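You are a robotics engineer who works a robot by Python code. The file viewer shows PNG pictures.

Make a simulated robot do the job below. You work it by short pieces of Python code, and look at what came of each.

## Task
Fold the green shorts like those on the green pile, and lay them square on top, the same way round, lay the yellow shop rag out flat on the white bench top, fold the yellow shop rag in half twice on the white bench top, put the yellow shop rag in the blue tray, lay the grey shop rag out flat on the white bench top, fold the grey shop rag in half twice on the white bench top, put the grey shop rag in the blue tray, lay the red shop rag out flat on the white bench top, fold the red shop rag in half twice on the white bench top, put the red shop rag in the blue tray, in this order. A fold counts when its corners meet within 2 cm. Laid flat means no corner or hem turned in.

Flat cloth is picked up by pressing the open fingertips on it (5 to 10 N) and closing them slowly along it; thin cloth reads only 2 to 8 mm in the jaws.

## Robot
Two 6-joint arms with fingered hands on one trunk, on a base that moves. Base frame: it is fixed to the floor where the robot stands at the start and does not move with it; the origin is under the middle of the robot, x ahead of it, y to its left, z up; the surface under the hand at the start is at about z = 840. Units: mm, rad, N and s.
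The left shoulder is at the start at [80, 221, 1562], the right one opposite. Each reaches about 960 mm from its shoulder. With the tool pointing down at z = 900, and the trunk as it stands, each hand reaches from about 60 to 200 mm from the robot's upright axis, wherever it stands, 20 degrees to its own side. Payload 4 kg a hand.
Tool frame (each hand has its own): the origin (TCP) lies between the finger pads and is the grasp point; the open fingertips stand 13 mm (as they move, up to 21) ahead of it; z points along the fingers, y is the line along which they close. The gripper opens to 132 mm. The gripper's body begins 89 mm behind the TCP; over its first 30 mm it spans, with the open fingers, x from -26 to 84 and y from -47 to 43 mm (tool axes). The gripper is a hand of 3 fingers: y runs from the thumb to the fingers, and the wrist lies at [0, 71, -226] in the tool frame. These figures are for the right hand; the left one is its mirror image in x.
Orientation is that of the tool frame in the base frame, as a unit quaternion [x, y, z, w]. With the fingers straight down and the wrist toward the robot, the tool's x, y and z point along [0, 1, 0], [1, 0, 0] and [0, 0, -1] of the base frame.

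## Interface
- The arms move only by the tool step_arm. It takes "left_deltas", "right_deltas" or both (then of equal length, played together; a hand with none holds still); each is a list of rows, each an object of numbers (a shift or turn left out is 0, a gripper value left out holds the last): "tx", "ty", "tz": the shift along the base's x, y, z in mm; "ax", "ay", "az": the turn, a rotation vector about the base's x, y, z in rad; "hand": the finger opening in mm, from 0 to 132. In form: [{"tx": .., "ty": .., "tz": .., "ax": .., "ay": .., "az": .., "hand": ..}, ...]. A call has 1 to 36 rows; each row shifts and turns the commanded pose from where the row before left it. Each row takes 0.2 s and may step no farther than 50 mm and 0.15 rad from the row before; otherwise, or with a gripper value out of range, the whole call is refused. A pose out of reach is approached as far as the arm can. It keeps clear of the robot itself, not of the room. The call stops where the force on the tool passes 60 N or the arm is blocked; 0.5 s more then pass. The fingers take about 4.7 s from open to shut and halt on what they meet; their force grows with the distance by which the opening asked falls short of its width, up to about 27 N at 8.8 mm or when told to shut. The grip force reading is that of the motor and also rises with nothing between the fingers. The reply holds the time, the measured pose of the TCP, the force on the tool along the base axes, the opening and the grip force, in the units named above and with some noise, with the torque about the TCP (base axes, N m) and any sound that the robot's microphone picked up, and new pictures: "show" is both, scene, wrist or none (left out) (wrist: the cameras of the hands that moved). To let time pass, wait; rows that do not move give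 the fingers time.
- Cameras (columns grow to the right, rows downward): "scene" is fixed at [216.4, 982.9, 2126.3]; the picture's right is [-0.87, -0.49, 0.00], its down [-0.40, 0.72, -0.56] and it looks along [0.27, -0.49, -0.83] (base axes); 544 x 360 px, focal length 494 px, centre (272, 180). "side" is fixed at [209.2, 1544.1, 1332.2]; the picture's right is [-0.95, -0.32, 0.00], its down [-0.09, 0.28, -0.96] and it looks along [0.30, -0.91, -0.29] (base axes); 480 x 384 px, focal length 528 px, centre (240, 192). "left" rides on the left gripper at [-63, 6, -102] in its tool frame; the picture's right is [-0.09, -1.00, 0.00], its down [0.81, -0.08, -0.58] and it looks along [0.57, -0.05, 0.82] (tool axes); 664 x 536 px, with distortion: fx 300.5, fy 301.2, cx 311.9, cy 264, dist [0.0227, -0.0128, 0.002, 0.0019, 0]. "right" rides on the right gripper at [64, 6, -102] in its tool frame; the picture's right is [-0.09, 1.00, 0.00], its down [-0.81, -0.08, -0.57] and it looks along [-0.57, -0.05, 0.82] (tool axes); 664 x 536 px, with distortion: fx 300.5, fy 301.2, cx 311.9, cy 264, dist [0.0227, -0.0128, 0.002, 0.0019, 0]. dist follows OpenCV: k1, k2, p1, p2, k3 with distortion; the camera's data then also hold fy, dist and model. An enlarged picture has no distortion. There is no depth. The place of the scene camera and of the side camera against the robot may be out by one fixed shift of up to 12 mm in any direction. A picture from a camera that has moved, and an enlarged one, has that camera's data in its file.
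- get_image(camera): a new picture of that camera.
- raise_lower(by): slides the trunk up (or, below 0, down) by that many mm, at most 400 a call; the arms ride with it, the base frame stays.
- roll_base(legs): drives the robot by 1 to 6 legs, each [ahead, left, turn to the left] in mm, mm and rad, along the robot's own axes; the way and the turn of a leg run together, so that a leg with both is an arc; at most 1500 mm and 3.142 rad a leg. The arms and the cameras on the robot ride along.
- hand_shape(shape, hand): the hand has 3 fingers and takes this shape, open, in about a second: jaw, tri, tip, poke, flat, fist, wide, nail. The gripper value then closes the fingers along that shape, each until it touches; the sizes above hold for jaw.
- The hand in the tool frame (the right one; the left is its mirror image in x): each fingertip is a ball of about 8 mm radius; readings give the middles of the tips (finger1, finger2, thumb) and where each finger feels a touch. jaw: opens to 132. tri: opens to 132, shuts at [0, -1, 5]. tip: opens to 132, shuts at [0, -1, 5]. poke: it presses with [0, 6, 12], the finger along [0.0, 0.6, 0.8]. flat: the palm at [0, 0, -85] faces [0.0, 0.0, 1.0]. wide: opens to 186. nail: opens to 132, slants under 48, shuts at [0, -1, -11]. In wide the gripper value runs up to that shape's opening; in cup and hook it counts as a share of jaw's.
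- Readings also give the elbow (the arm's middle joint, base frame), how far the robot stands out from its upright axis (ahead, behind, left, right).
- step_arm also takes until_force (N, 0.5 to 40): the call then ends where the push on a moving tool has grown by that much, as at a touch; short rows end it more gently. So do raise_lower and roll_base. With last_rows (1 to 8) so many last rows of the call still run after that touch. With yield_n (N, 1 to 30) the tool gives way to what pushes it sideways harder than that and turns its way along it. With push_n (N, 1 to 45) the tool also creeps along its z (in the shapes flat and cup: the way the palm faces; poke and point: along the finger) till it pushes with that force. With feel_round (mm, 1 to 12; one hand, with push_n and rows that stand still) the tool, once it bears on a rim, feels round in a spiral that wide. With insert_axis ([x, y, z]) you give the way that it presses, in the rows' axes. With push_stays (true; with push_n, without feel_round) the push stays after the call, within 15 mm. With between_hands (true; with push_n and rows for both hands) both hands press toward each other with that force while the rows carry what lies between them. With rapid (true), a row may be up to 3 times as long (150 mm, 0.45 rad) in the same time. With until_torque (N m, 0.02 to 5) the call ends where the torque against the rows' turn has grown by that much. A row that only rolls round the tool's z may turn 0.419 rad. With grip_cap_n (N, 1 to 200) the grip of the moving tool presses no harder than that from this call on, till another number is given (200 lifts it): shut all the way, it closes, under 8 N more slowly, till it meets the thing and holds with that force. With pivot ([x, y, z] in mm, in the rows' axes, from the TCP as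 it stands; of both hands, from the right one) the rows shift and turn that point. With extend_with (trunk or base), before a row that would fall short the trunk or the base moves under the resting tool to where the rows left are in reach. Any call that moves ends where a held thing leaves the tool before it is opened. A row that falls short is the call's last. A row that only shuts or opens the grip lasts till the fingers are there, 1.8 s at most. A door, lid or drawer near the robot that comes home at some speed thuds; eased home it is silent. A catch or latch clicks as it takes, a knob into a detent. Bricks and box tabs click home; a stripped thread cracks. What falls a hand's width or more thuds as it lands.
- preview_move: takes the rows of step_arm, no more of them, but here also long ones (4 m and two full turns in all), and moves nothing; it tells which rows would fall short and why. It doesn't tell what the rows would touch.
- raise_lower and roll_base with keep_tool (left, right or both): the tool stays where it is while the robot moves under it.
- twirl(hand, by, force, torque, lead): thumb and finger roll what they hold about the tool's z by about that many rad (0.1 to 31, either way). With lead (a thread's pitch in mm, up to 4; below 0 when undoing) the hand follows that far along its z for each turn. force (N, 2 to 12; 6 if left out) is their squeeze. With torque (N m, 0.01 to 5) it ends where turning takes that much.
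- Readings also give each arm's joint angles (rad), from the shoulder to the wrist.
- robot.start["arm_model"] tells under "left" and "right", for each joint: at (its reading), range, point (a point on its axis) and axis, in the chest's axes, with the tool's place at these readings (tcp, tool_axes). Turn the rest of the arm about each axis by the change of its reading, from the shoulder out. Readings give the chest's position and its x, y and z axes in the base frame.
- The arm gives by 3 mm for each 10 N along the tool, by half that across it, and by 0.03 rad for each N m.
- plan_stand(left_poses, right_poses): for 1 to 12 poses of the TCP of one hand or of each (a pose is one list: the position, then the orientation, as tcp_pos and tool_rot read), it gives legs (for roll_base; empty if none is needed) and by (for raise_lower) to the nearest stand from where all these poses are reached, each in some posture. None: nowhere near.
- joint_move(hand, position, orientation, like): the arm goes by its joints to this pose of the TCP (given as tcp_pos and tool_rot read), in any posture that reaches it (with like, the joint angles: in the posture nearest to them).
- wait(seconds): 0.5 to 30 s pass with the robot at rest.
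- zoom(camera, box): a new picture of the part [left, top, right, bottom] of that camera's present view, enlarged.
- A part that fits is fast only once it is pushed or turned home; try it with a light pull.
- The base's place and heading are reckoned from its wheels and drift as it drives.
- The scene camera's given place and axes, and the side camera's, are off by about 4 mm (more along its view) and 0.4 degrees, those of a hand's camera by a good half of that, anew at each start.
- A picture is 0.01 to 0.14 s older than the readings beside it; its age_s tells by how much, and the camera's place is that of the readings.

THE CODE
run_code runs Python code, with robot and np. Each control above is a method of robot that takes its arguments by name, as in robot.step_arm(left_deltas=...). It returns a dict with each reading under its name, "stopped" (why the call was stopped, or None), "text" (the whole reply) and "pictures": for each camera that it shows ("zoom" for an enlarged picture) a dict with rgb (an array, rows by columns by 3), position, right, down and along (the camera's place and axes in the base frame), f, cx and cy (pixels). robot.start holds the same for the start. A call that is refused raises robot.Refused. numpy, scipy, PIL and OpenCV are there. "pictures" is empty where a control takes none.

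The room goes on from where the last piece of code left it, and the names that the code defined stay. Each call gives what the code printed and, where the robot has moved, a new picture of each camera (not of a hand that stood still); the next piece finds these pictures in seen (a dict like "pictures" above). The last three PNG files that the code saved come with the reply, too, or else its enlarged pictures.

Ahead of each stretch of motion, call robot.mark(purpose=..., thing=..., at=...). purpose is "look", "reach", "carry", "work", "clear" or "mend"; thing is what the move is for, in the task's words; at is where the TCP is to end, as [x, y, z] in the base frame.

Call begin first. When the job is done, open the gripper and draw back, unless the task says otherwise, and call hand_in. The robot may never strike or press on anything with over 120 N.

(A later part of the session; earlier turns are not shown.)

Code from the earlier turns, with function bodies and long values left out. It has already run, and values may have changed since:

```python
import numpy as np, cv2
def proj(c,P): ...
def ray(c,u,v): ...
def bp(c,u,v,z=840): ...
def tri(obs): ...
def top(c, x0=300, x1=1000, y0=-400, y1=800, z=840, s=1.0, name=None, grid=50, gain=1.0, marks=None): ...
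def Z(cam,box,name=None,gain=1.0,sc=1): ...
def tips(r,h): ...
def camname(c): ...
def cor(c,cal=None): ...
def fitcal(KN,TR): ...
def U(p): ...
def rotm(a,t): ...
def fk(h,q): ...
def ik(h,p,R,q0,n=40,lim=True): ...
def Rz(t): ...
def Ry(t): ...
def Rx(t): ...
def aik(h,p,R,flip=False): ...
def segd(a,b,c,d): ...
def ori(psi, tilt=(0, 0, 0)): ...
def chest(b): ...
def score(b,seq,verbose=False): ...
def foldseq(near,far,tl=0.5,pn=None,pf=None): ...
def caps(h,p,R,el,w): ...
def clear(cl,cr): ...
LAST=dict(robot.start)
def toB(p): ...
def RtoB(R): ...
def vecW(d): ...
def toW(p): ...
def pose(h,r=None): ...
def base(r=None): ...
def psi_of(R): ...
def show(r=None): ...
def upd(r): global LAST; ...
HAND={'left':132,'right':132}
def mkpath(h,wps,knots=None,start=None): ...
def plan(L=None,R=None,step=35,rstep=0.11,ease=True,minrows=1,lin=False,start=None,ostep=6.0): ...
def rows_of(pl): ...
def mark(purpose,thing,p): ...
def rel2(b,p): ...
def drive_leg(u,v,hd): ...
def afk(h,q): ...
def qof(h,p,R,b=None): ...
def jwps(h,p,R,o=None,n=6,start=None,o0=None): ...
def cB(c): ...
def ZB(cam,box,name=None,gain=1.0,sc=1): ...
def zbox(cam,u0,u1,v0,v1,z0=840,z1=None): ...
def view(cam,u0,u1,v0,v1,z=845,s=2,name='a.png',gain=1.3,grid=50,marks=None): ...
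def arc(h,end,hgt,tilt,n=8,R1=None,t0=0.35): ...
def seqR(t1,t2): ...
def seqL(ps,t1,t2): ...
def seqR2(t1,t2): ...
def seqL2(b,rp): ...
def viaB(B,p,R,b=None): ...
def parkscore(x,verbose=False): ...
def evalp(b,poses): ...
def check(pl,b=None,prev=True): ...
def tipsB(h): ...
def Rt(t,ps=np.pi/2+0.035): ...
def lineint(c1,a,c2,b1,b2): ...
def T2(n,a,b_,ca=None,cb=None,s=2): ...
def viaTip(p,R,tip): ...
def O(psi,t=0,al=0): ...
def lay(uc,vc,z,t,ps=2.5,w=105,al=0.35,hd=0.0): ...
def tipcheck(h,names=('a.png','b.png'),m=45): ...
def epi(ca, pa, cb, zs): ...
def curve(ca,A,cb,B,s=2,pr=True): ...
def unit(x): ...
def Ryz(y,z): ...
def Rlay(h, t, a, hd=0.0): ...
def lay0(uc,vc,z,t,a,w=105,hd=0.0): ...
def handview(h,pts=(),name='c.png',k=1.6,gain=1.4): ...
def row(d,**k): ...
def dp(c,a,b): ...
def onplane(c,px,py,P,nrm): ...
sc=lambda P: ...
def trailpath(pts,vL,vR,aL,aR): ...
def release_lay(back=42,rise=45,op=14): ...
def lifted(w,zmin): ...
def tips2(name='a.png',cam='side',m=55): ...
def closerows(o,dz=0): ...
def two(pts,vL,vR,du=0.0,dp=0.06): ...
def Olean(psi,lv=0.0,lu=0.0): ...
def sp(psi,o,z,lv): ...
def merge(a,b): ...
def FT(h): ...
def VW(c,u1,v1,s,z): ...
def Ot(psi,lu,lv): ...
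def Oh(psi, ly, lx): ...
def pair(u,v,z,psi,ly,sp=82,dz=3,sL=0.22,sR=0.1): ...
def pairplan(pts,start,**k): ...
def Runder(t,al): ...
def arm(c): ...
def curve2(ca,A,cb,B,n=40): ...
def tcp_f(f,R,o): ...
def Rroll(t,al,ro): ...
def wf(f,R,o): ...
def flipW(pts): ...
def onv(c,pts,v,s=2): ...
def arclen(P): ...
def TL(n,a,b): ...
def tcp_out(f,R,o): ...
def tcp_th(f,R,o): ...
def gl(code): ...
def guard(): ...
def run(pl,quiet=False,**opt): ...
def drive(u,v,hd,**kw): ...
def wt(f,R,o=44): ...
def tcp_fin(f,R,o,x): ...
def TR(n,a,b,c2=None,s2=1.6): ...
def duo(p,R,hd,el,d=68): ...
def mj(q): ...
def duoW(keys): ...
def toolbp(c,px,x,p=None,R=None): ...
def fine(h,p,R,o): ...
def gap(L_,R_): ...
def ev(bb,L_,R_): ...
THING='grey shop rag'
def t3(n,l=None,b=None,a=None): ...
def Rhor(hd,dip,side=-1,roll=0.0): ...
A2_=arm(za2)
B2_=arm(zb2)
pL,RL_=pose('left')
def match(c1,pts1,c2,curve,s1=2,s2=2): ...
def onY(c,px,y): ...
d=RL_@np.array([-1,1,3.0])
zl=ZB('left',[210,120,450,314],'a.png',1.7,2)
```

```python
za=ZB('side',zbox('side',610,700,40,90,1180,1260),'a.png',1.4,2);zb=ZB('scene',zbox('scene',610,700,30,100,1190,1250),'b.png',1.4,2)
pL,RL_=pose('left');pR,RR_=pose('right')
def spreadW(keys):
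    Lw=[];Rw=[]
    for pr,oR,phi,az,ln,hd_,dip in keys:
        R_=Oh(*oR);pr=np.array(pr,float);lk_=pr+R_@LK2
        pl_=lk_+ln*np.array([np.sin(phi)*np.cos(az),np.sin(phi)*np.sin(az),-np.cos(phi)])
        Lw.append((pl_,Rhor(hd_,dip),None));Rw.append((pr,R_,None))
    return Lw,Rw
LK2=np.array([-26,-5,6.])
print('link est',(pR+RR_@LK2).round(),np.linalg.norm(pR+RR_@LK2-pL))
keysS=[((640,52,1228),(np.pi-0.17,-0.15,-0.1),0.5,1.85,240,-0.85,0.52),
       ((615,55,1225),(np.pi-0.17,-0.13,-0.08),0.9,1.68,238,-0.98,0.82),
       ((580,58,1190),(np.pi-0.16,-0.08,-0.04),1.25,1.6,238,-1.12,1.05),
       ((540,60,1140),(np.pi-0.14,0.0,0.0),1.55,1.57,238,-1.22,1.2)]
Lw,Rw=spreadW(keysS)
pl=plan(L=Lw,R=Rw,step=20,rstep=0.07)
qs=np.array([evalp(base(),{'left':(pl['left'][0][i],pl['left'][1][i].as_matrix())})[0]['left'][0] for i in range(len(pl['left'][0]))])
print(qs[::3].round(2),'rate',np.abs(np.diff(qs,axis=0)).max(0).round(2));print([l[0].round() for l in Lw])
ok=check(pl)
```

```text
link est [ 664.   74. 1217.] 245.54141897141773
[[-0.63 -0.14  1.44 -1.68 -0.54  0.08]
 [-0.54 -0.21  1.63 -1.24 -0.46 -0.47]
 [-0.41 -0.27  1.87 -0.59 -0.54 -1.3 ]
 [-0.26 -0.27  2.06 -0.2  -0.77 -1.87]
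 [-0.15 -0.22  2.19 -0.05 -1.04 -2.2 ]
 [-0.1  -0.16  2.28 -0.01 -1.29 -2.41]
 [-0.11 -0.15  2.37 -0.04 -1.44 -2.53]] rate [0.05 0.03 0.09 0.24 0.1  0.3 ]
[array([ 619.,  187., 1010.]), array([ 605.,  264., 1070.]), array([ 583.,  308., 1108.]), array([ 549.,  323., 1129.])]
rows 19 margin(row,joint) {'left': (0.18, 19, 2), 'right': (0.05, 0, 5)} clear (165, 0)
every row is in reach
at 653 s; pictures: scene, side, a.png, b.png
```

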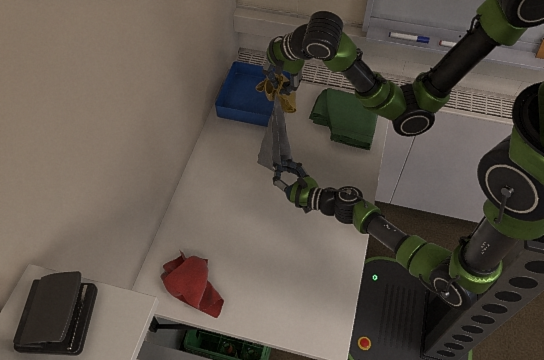

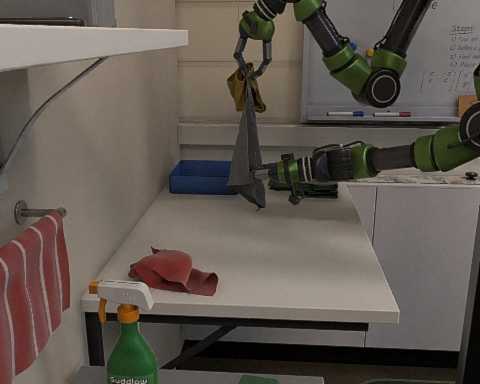

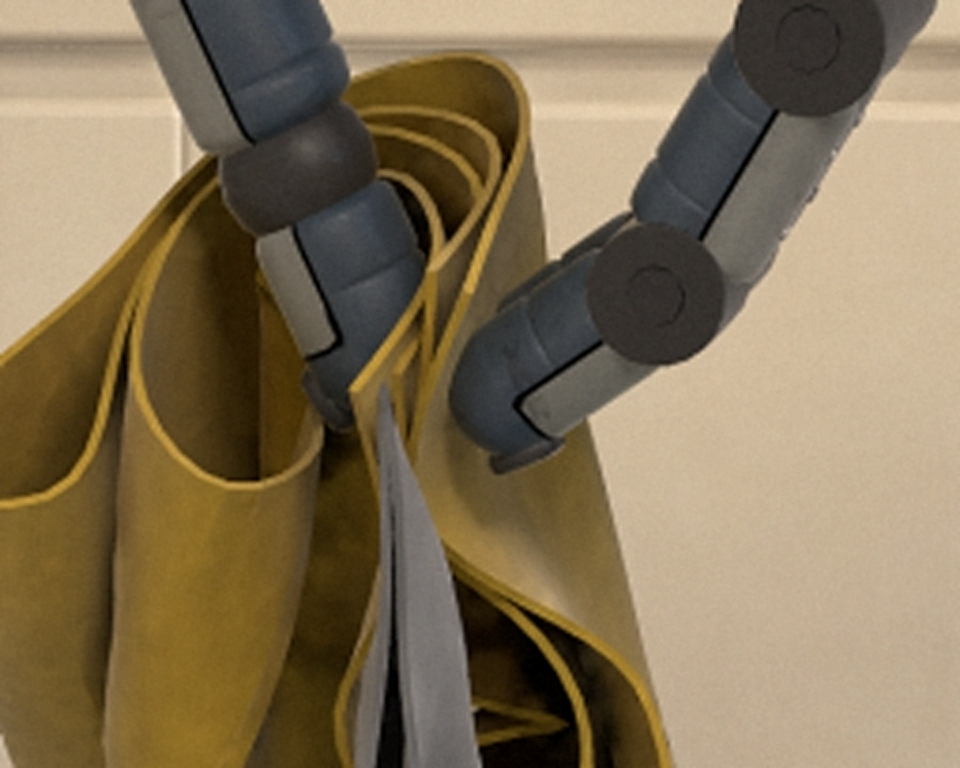

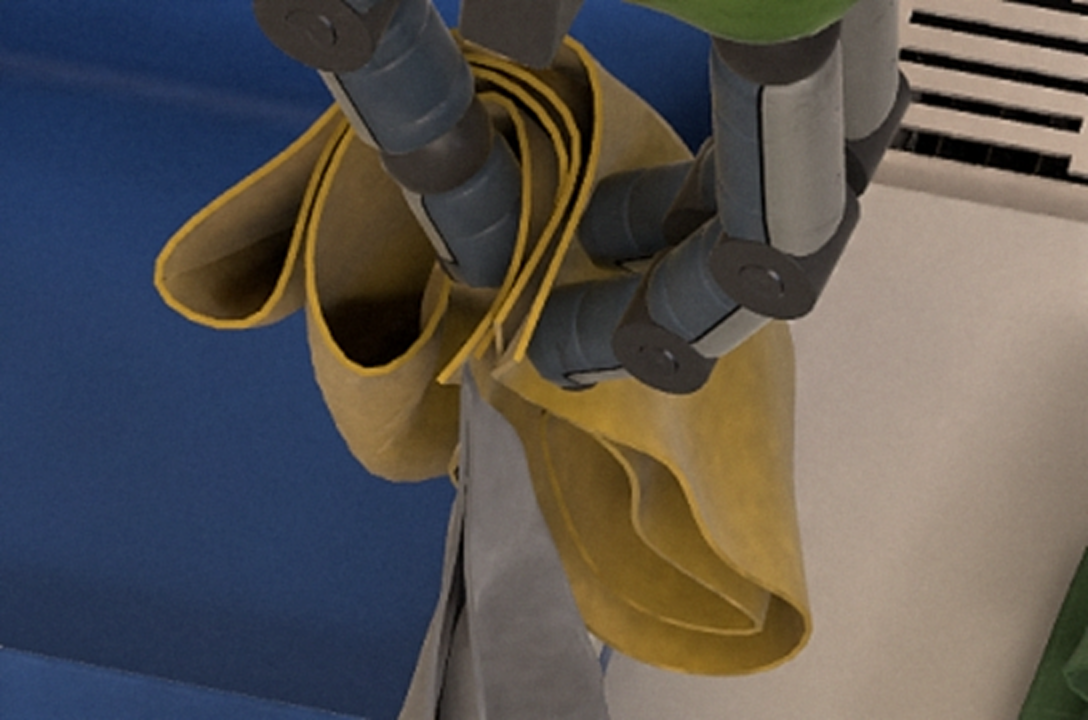

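```python
mark('work',THING,Lw[-1][0])
run(pl)
upd(robot.wait(seconds=1))
za=ZB('side',zbox('side',440,680,60,330,840,1200),'a.png',1.4,2)
zb=ZB('scene',zbox('scene',460,640,-40,360,850,1170),'b.png',1.4,2)
cl=handview('left',(), 'c.png',gain=1.6)
```

```text
t 657.7 stopped None base [ 106.14  188.94    0.   1535.2 ]
left [ 548.3  322.7 1129. ] psi -2.8 z [ 0.12 -0.34 -0.93] F [-0.1 -1.1  1.3] open 0.0 grip 8.0 q [-0.13 -0.16  2.4  -0.05 -1.46 -2.55]
right [ 539.8   60.4 1140.1] psi 3.0 z [ 0.01  0.   -1.  ] F [ 0.1  0.5 -0.2] open 0.0 grip 8.8 q [-0.35 -0.04  2.36 -0.31 -1.67 -2.79]
  | left joints allow a turn about the tool's z of: [0.349, -0.873]
  | right joints allow a turn about the tool's z of: [0.698, -0.175]
  | stops so far: 2, the hardest at 65 N
at 660 s; pictures: scene, right, left, side, a.png, b.png, c.png
```

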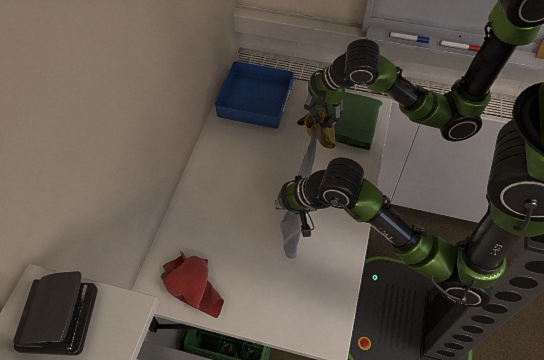

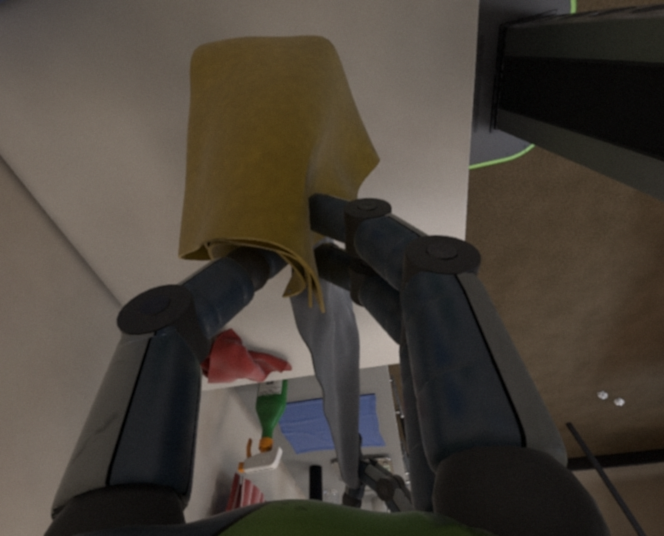

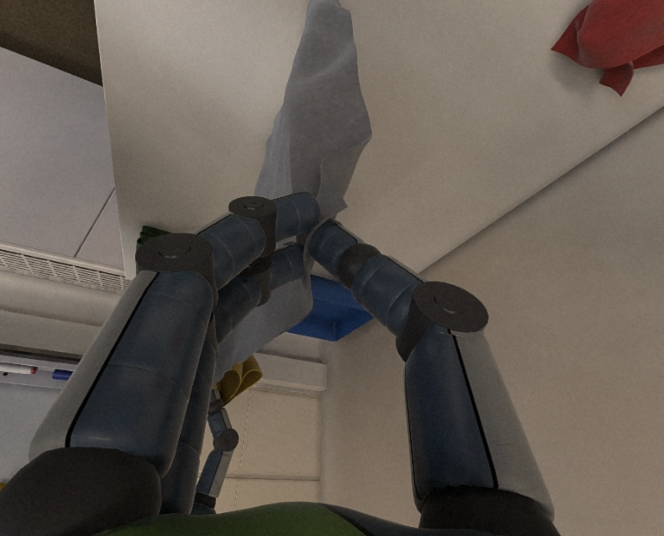

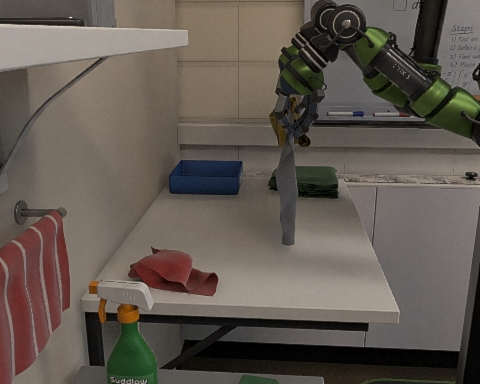

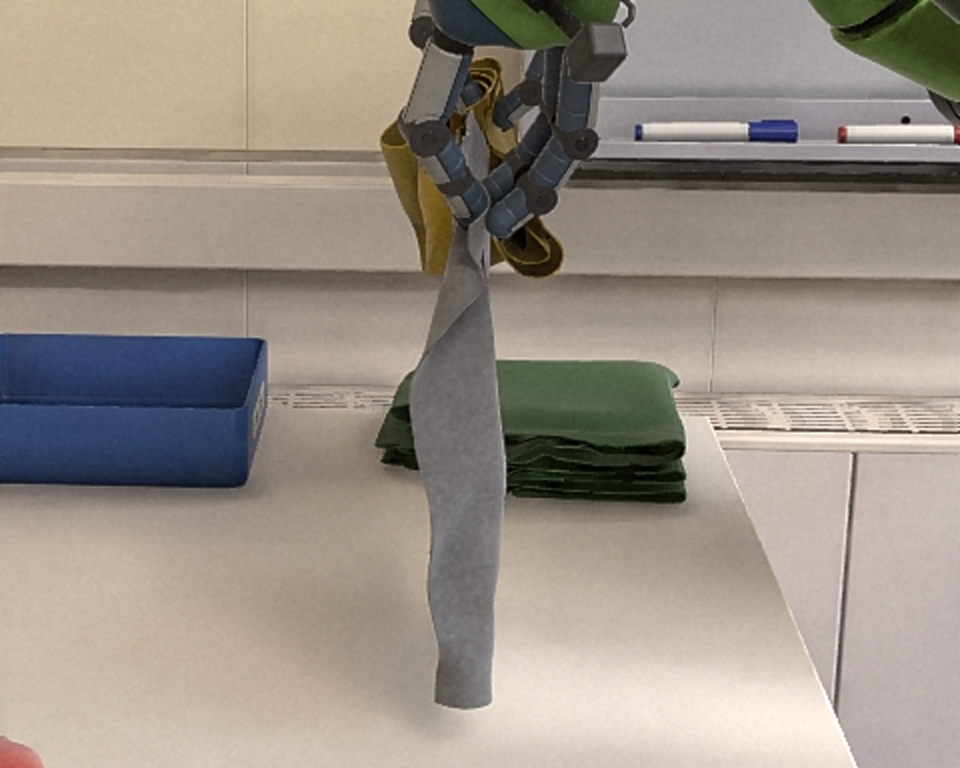

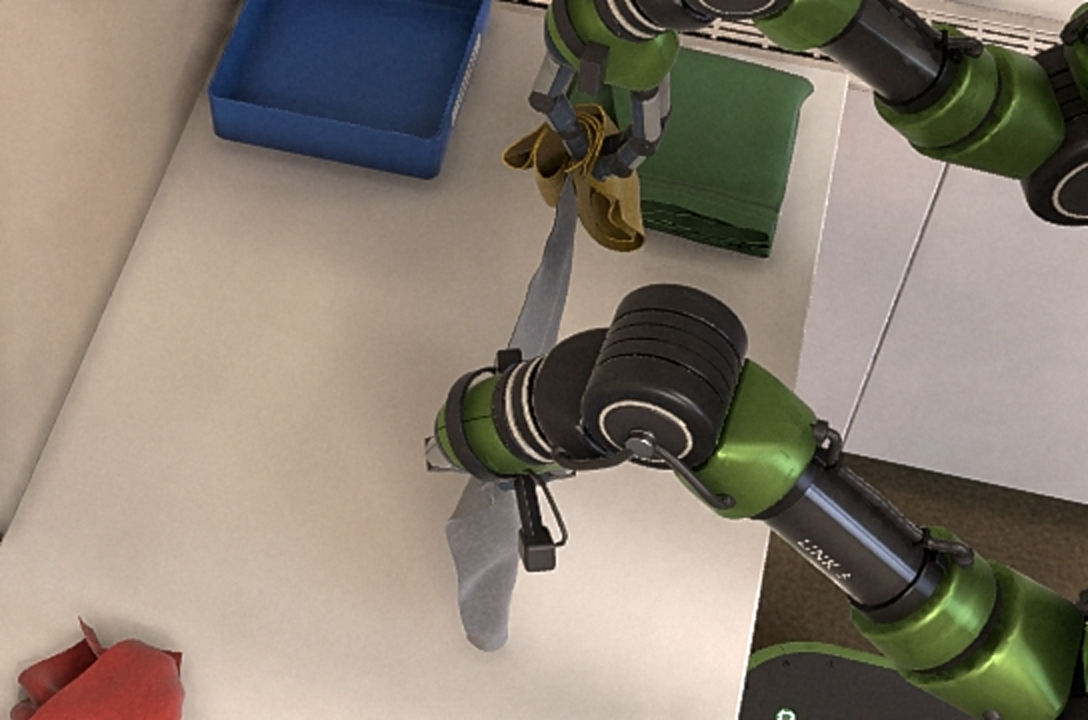

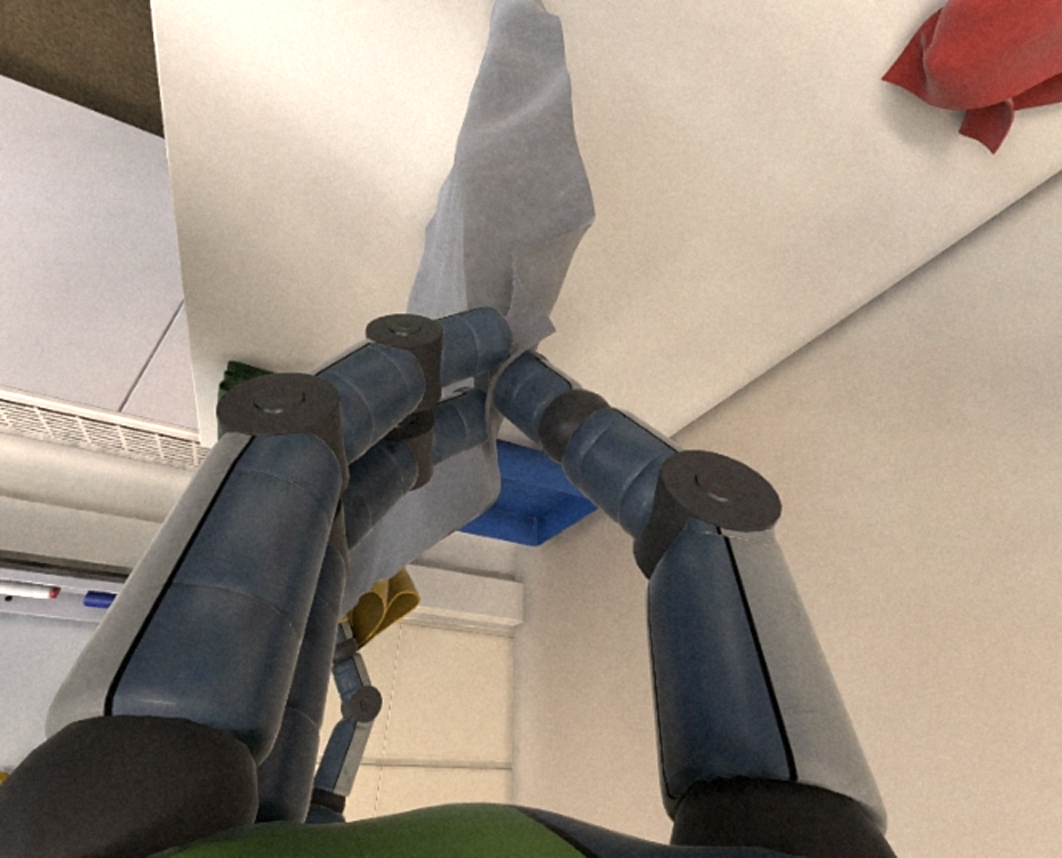

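```python
zl=ZB('left',[200,0,460,210],'a.png',1.7,2)
za=ZB('side',zbox('side',500,620,250,340,840,960),'b.png',1.4,2)
zr=ZB('right',[200,230,480,520],'c.png',1.8,2)
```

```text
at 660 s; pictures: a.png, b.png, c.png
```

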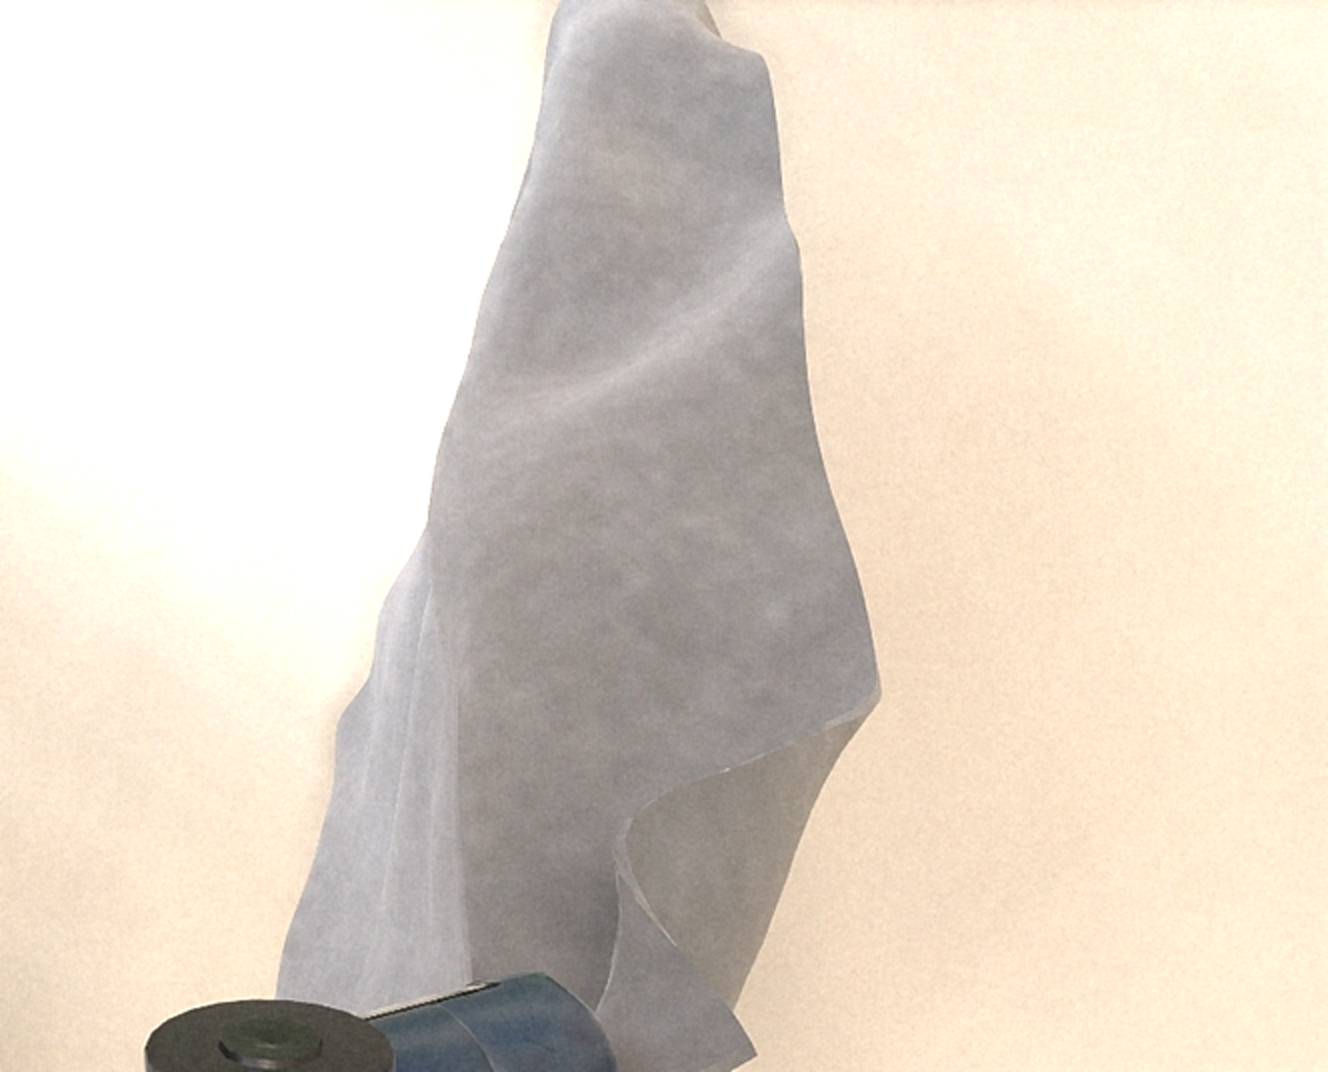

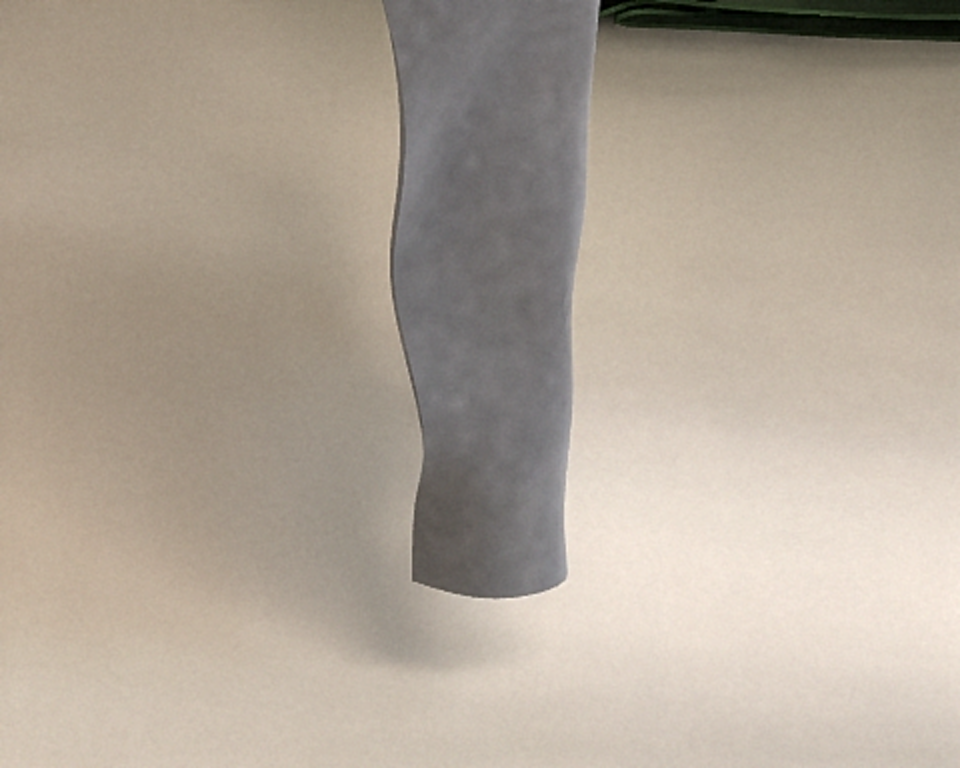

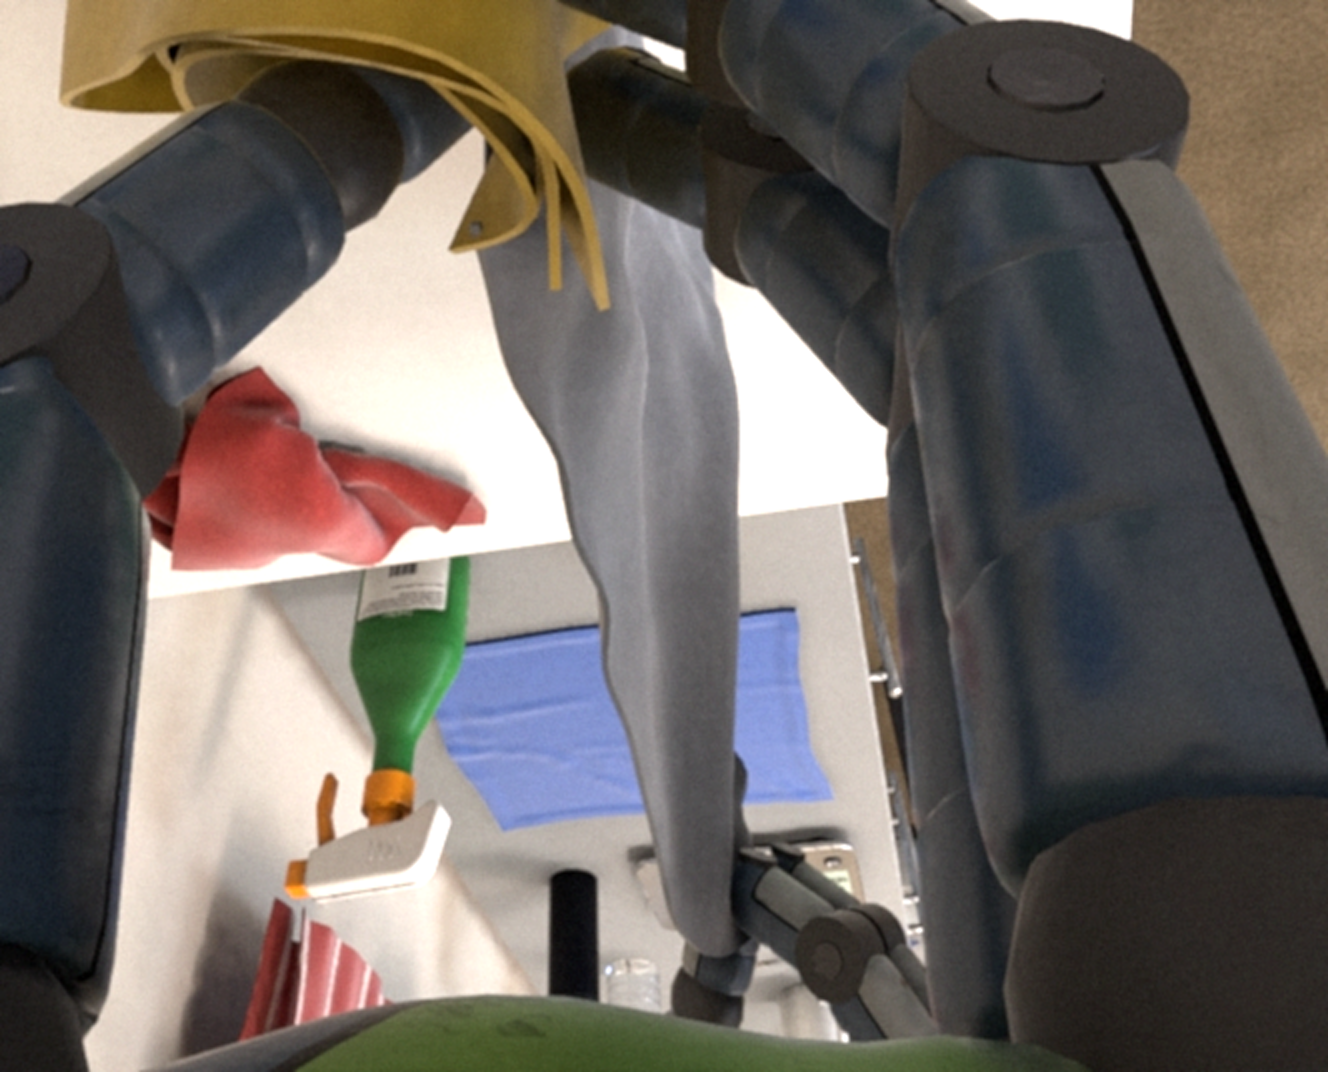

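```python
def RLg(ly,dpsi=0.33,lx=-0.3): return Oh(-np.pi+dpsi,ly,lx)
print('left now',RL_[:,2].round(2),pose('left')[1].round(2),RLg(0.0,0.35,-0.36).round(2))
TK=[((440,405,1124),0.3,(485,147,1148),0.22),
    ((440,392,1100),0.3,(478,133,1130),0.24),
    ((455,355,1082),0.3,(478,94,1104),0.26),
    ((500,333,1035),0.33,(505,70,1050),0.3),
    ((560,325,972),0.4,(555,61,984),0.38),
    ((628,324,908),0.48,(620,60,918),0.48),
    ((688,325,862),0.58,(678,60,866),0.58)]
def trW(TK):
    return [(np.array(a,float),RLg(b_),None) for a,b_,c_,d_ in TK],[(np.array(c_,float),Oh(np.pi-0.14,d_,0.0),None) for a,b_,c_,d_ in TK]
Lw,Rw=trW(TK)
for l_,r_ in zip(Lw,Rw): print(ev(base(),l_,r_),round(np.linalg.norm(l_[0]-r_[0])))
```

```text
left now [ 0.68 -0.7  -0.24] [[ 0.32 -0.94  0.12]
 [-0.88 -0.34 -0.34]
 [ 0.36  0.   -0.93]] [[ 0.32 -0.94  0.12]
 [-0.88 -0.34 -0.33]
 [ 0.35  0.   -0.94]]
L0.08/2 R0.04/4 263
L0.12/2 R0.08/4 263
L0.19/2 R0.16/4 263
L0.34/5 R0.26/5 263
L0.33/5 R0.22/5 264
L0.27/5 R0.19/5 264
L0.11/5 R0.02/5 265
at 660 s; pictures: none, as the robot has not moved
```

```python
pl=plan(L=Lw[:1],R=Rw[:1],step=18,rstep=0.06)
if check(pl):
    mark('carry',THING,Lw[-1][0])
    run(pl)
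    upd(robot.wait(seconds=1))
    za=ZB('side',zbox('side',380,560,140,420,840,1170),'a.png',1.4,2)
    zb=ZB('scene',zbox('scene',400,560,60,440,850,1150),'b.png',1.4,2)
    cl=handview('left',(), 'c.png',gain=1.4)
```

```text
rows 10 margin(row,joint) {'left': (0.08, 10, 2), 'right': (0.04, 10, 4)} clear (202, 0)
every row is in reach
t 662.3 stopped None base [ 106.16  189.45    0.   1535.2 ]
left [ 440.4  405.8 1123.9] psi -2.86 z [-0.18 -0.37 -0.91] F [-0.2 -1.3  1.2] open 0.0 grip 8.1 q [ 0.25 -0.23  2.49  0.23 -1.83 -2.85]
right [ 485.5  148.  1148.3] psi 3.0 z [-0.22  0.03 -0.98] F [ 0.   0.1 -0.4] open 0.0 grip 9.3 q [-0.58  0.08  2.29 -0.33 -1.98 -2.62]
  | left joints allow a turn about the tool's z of: [0.175, -0.524]
  | right joints allow a turn about the tool's z of: [0.0, -0.524]
  | stops so far: 2, the hardest at 65 N
at 664 s; pictures: scene, right, left, side, a.png, b.png, c.png
```

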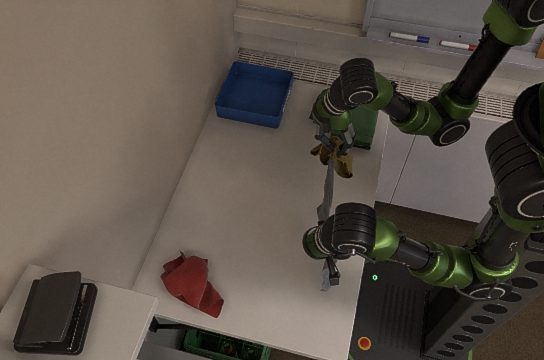

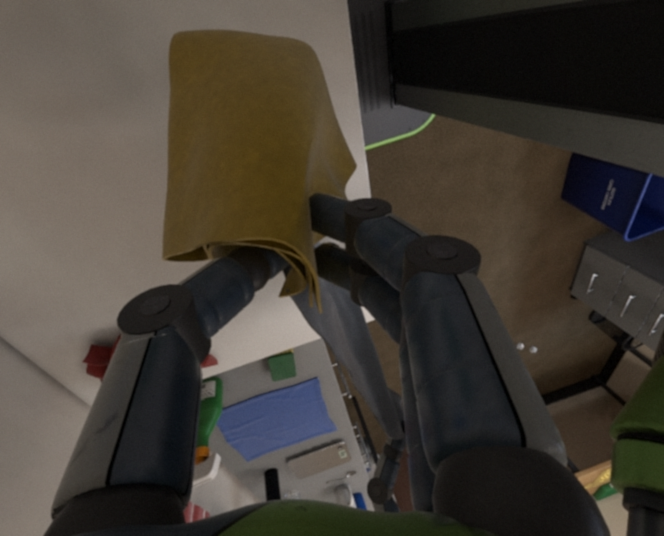

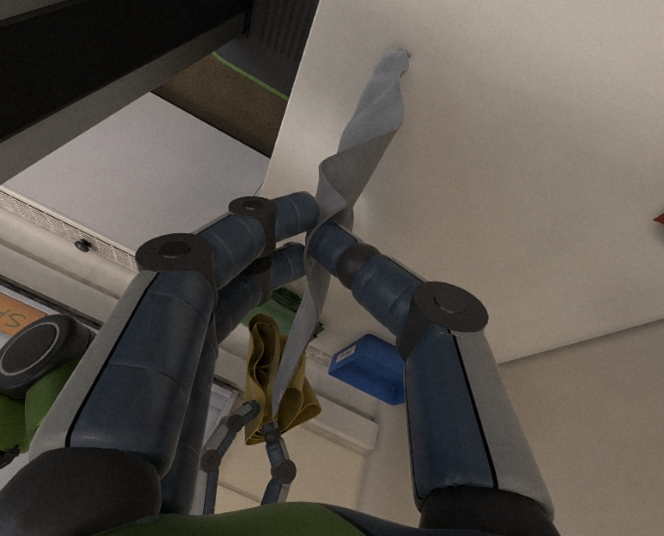

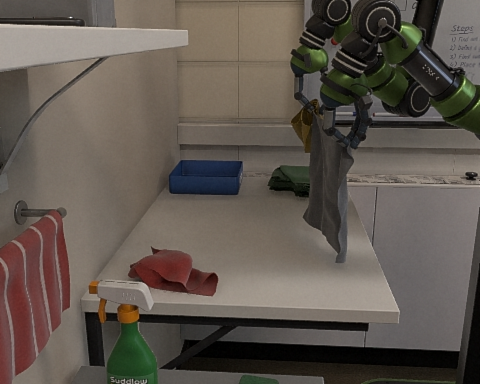

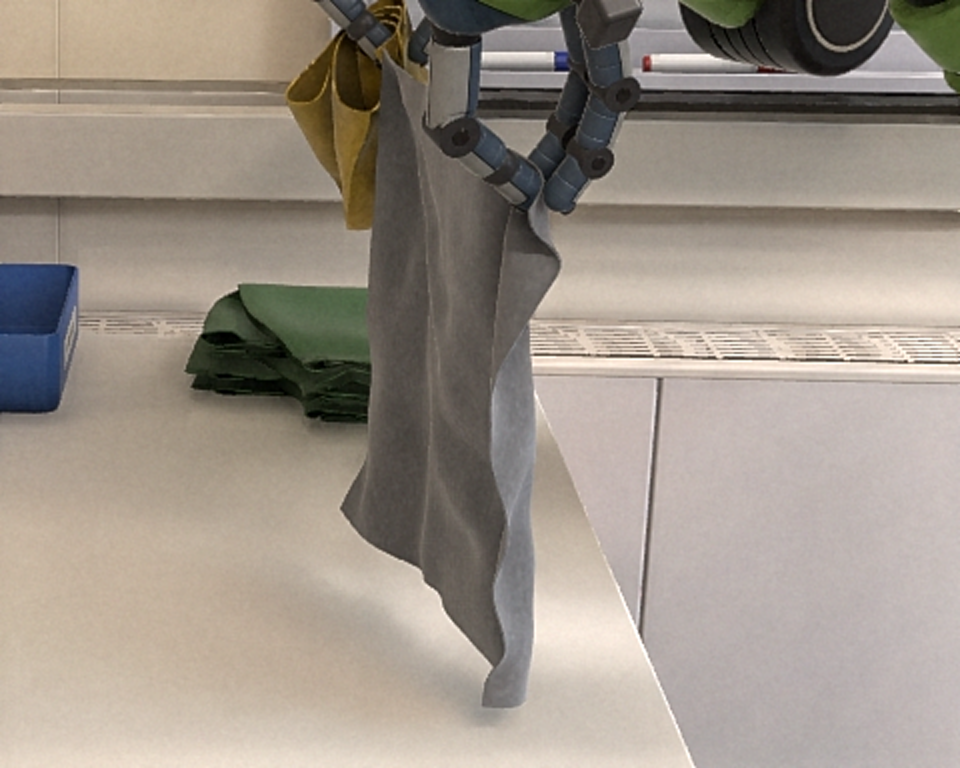

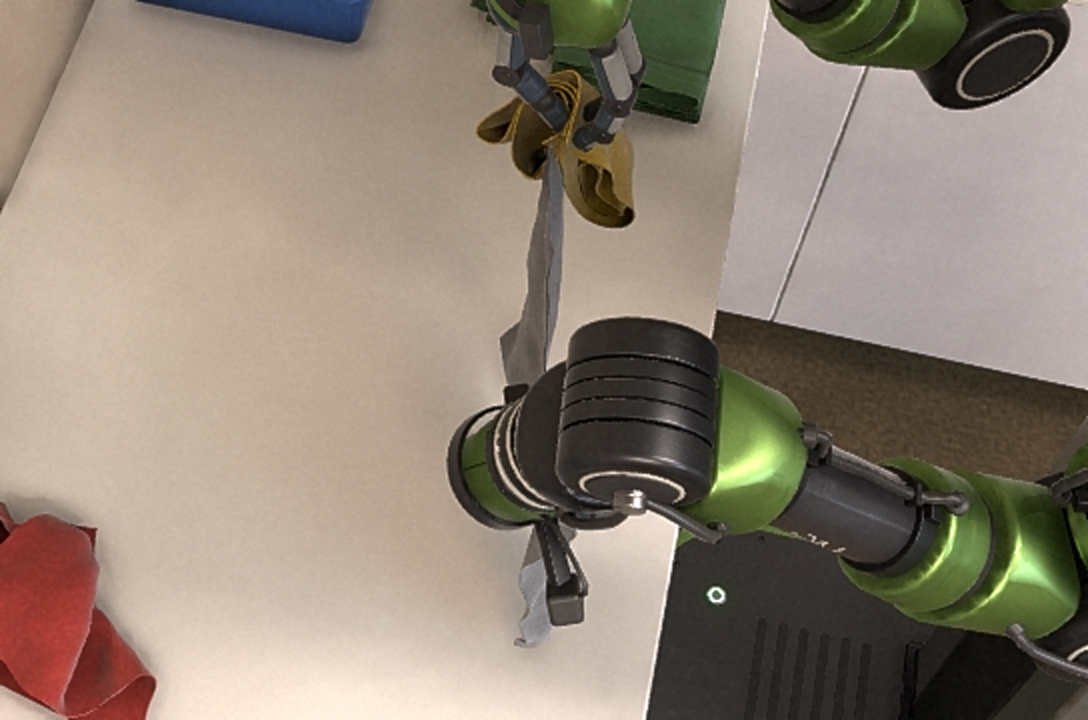

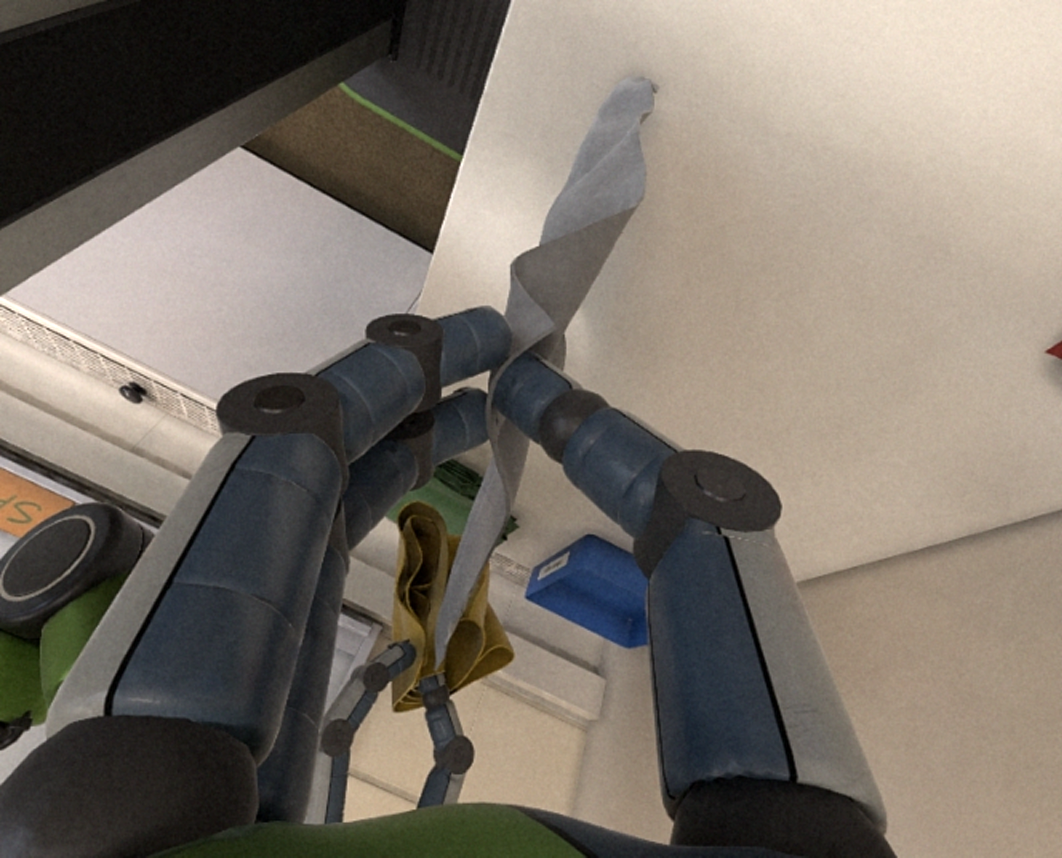

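```python
TK=[((342,398,1120),0.32,(345,136,1130),0.27),
    ((335,392,1066),0.33,(336,129,1077),0.3),
    ((400,352,1056),0.33,(398,89,1067),0.3),
    ((480,328,1012),0.34,(474,64,1023),0.32),
    ((562,325,952),0.38,(555,61,962),0.38),
    ((610,325,903),0.42,(602,60,910),0.42),
    ((645,325,862),0.46,(635,60,866),0.46)]
Lw,Rw=trW(TK)
for bb in[(10,185,0,1535),(25,185,0,1535),(40,185,0,1535),(25,185,0,1505)]:
    print(bb,[ev(bb,l_,r_) for l_,r_ in zip(Lw,Rw)])
```

```text
(10, 185, 0, 1535) ['L0.10/2 R0.03/4', 'L0.13/5 R0.18/4', 'L0.28/5 R0.25/4', 'L0.33/5 R0.22/5', 'L0.30/5 R0.20/5', 'L0.25/5 R0.19/5', 'L-0.07/5 R-0.16/2']
(25, 185, 0, 1535) ['L0.06/2 R0.02/4', 'L0.11/5 R0.17/4', 'L0.28/5 R0.24/4', 'L0.33/5 R0.23/5', 'L0.30/5 R0.20/5', 'L0.26/5 R0.20/5', 'L0.05/5 R-0.04/2']
(40, 185, 0, 1535) ['L0.03/2 R0.01/4', 'L0.09/5 R0.17/4', 'L0.28/5 R0.24/4', 'L0.34/5 R0.24/5', 'L0.30/5 R0.20/5', 'L0.26/5 R0.20/5', 'L0.17/5 R0.08/5']
(25, 185, 0, 1505) ['L0.01/2 R-0.08/4', 'L0.10/2 R0.07/4', 'L0.26/2 R0.15/4', 'L0.34/5 R0.22/5', 'L0.31/5 R0.19/5', 'L0.27/5 R0.19/5', 'L0.21/5 R0.14/5']
at 664 s; pictures: none, as the robot has not moved
```

```python
mark('carry',THING,(330,392,1066))
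drive(14,186,0)
pL,_=pose('left');pR,_=pose('right')
TK0=[((334,pL[1]-2,1118),0.32,(336,pL[1]-264,1128),0.26),((328,pL[1]-6,1066),0.33,(328,pL[1]-269,1077),0.3)]
Lw,Rw=trW(TK0)
pl=plan(L=Lw,R=Rw,step=16,rstep=0.06)
if check(pl):
    run(pl)
    upd(robot.wait(seconds=0.5))
    za=ZB('side',zbox('side',270,450,140,420,780,1110),'a.png',1.4,2)
    zb=ZB('scene',zbox('scene',280,460,60,440,800,1100),'b.png',1.4,2)
```

```text
t 665.6 stopped None base [  14.22  186.46   -0.   1535.1 ]
left [ 348.3  402.4 1122.9] psi -2.86 z [-0.18 -0.37 -0.91] F [ 0.1 -1.5  1.8] open 0.0 grip 8.1 q [ 0.25 -0.23  2.49  0.23 -1.82 -2.85]
right [ 393.4  144.8 1147.9] psi 3.0 z [-0.22  0.03 -0.98] F [-0.6  1.   0. ] open 0.0 grip 8.6 q [-0.57  0.08  2.29 -0.33 -1.98 -2.62]
  | stops so far: 2, the hardest at 65 N
rows 10 margin(row,joint) {'left': (0.07, 4, 2), 'right': (0.01, 3, 4)} clear (210, 4)
every row is in reach
t 668.3 stopped None base [  12.13  185.97   -0.   1535.2 ]
left [ 326.7  396.6 1066.8] psi -2.86 z [-0.2  -0.37 -0.9 ] F [ 0.6 -0.9  0.9] open 0.0 grip 7.8 q [ 0.25 -0.36  2.41  0.22 -1.64 -2.9 ]
right [ 326.5  132.8 1077.8] psi 3.0 z [-0.29  0.04 -0.96] F [-0.6 -0.   0. ] open 0.0 grip 9.0 q [-0.62 -0.15  2.3  -0.29 -1.84 -2.49]
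  | left joints allow a turn about the tool's z of: [0.0, -0.873]
  | right joints allow a turn about the tool's z of: [0.349, -0.524]
  | stops so far: 2, the hardest at 65 N
at 669 s; pictures: scene, right, left, side, a.png, b.png
```

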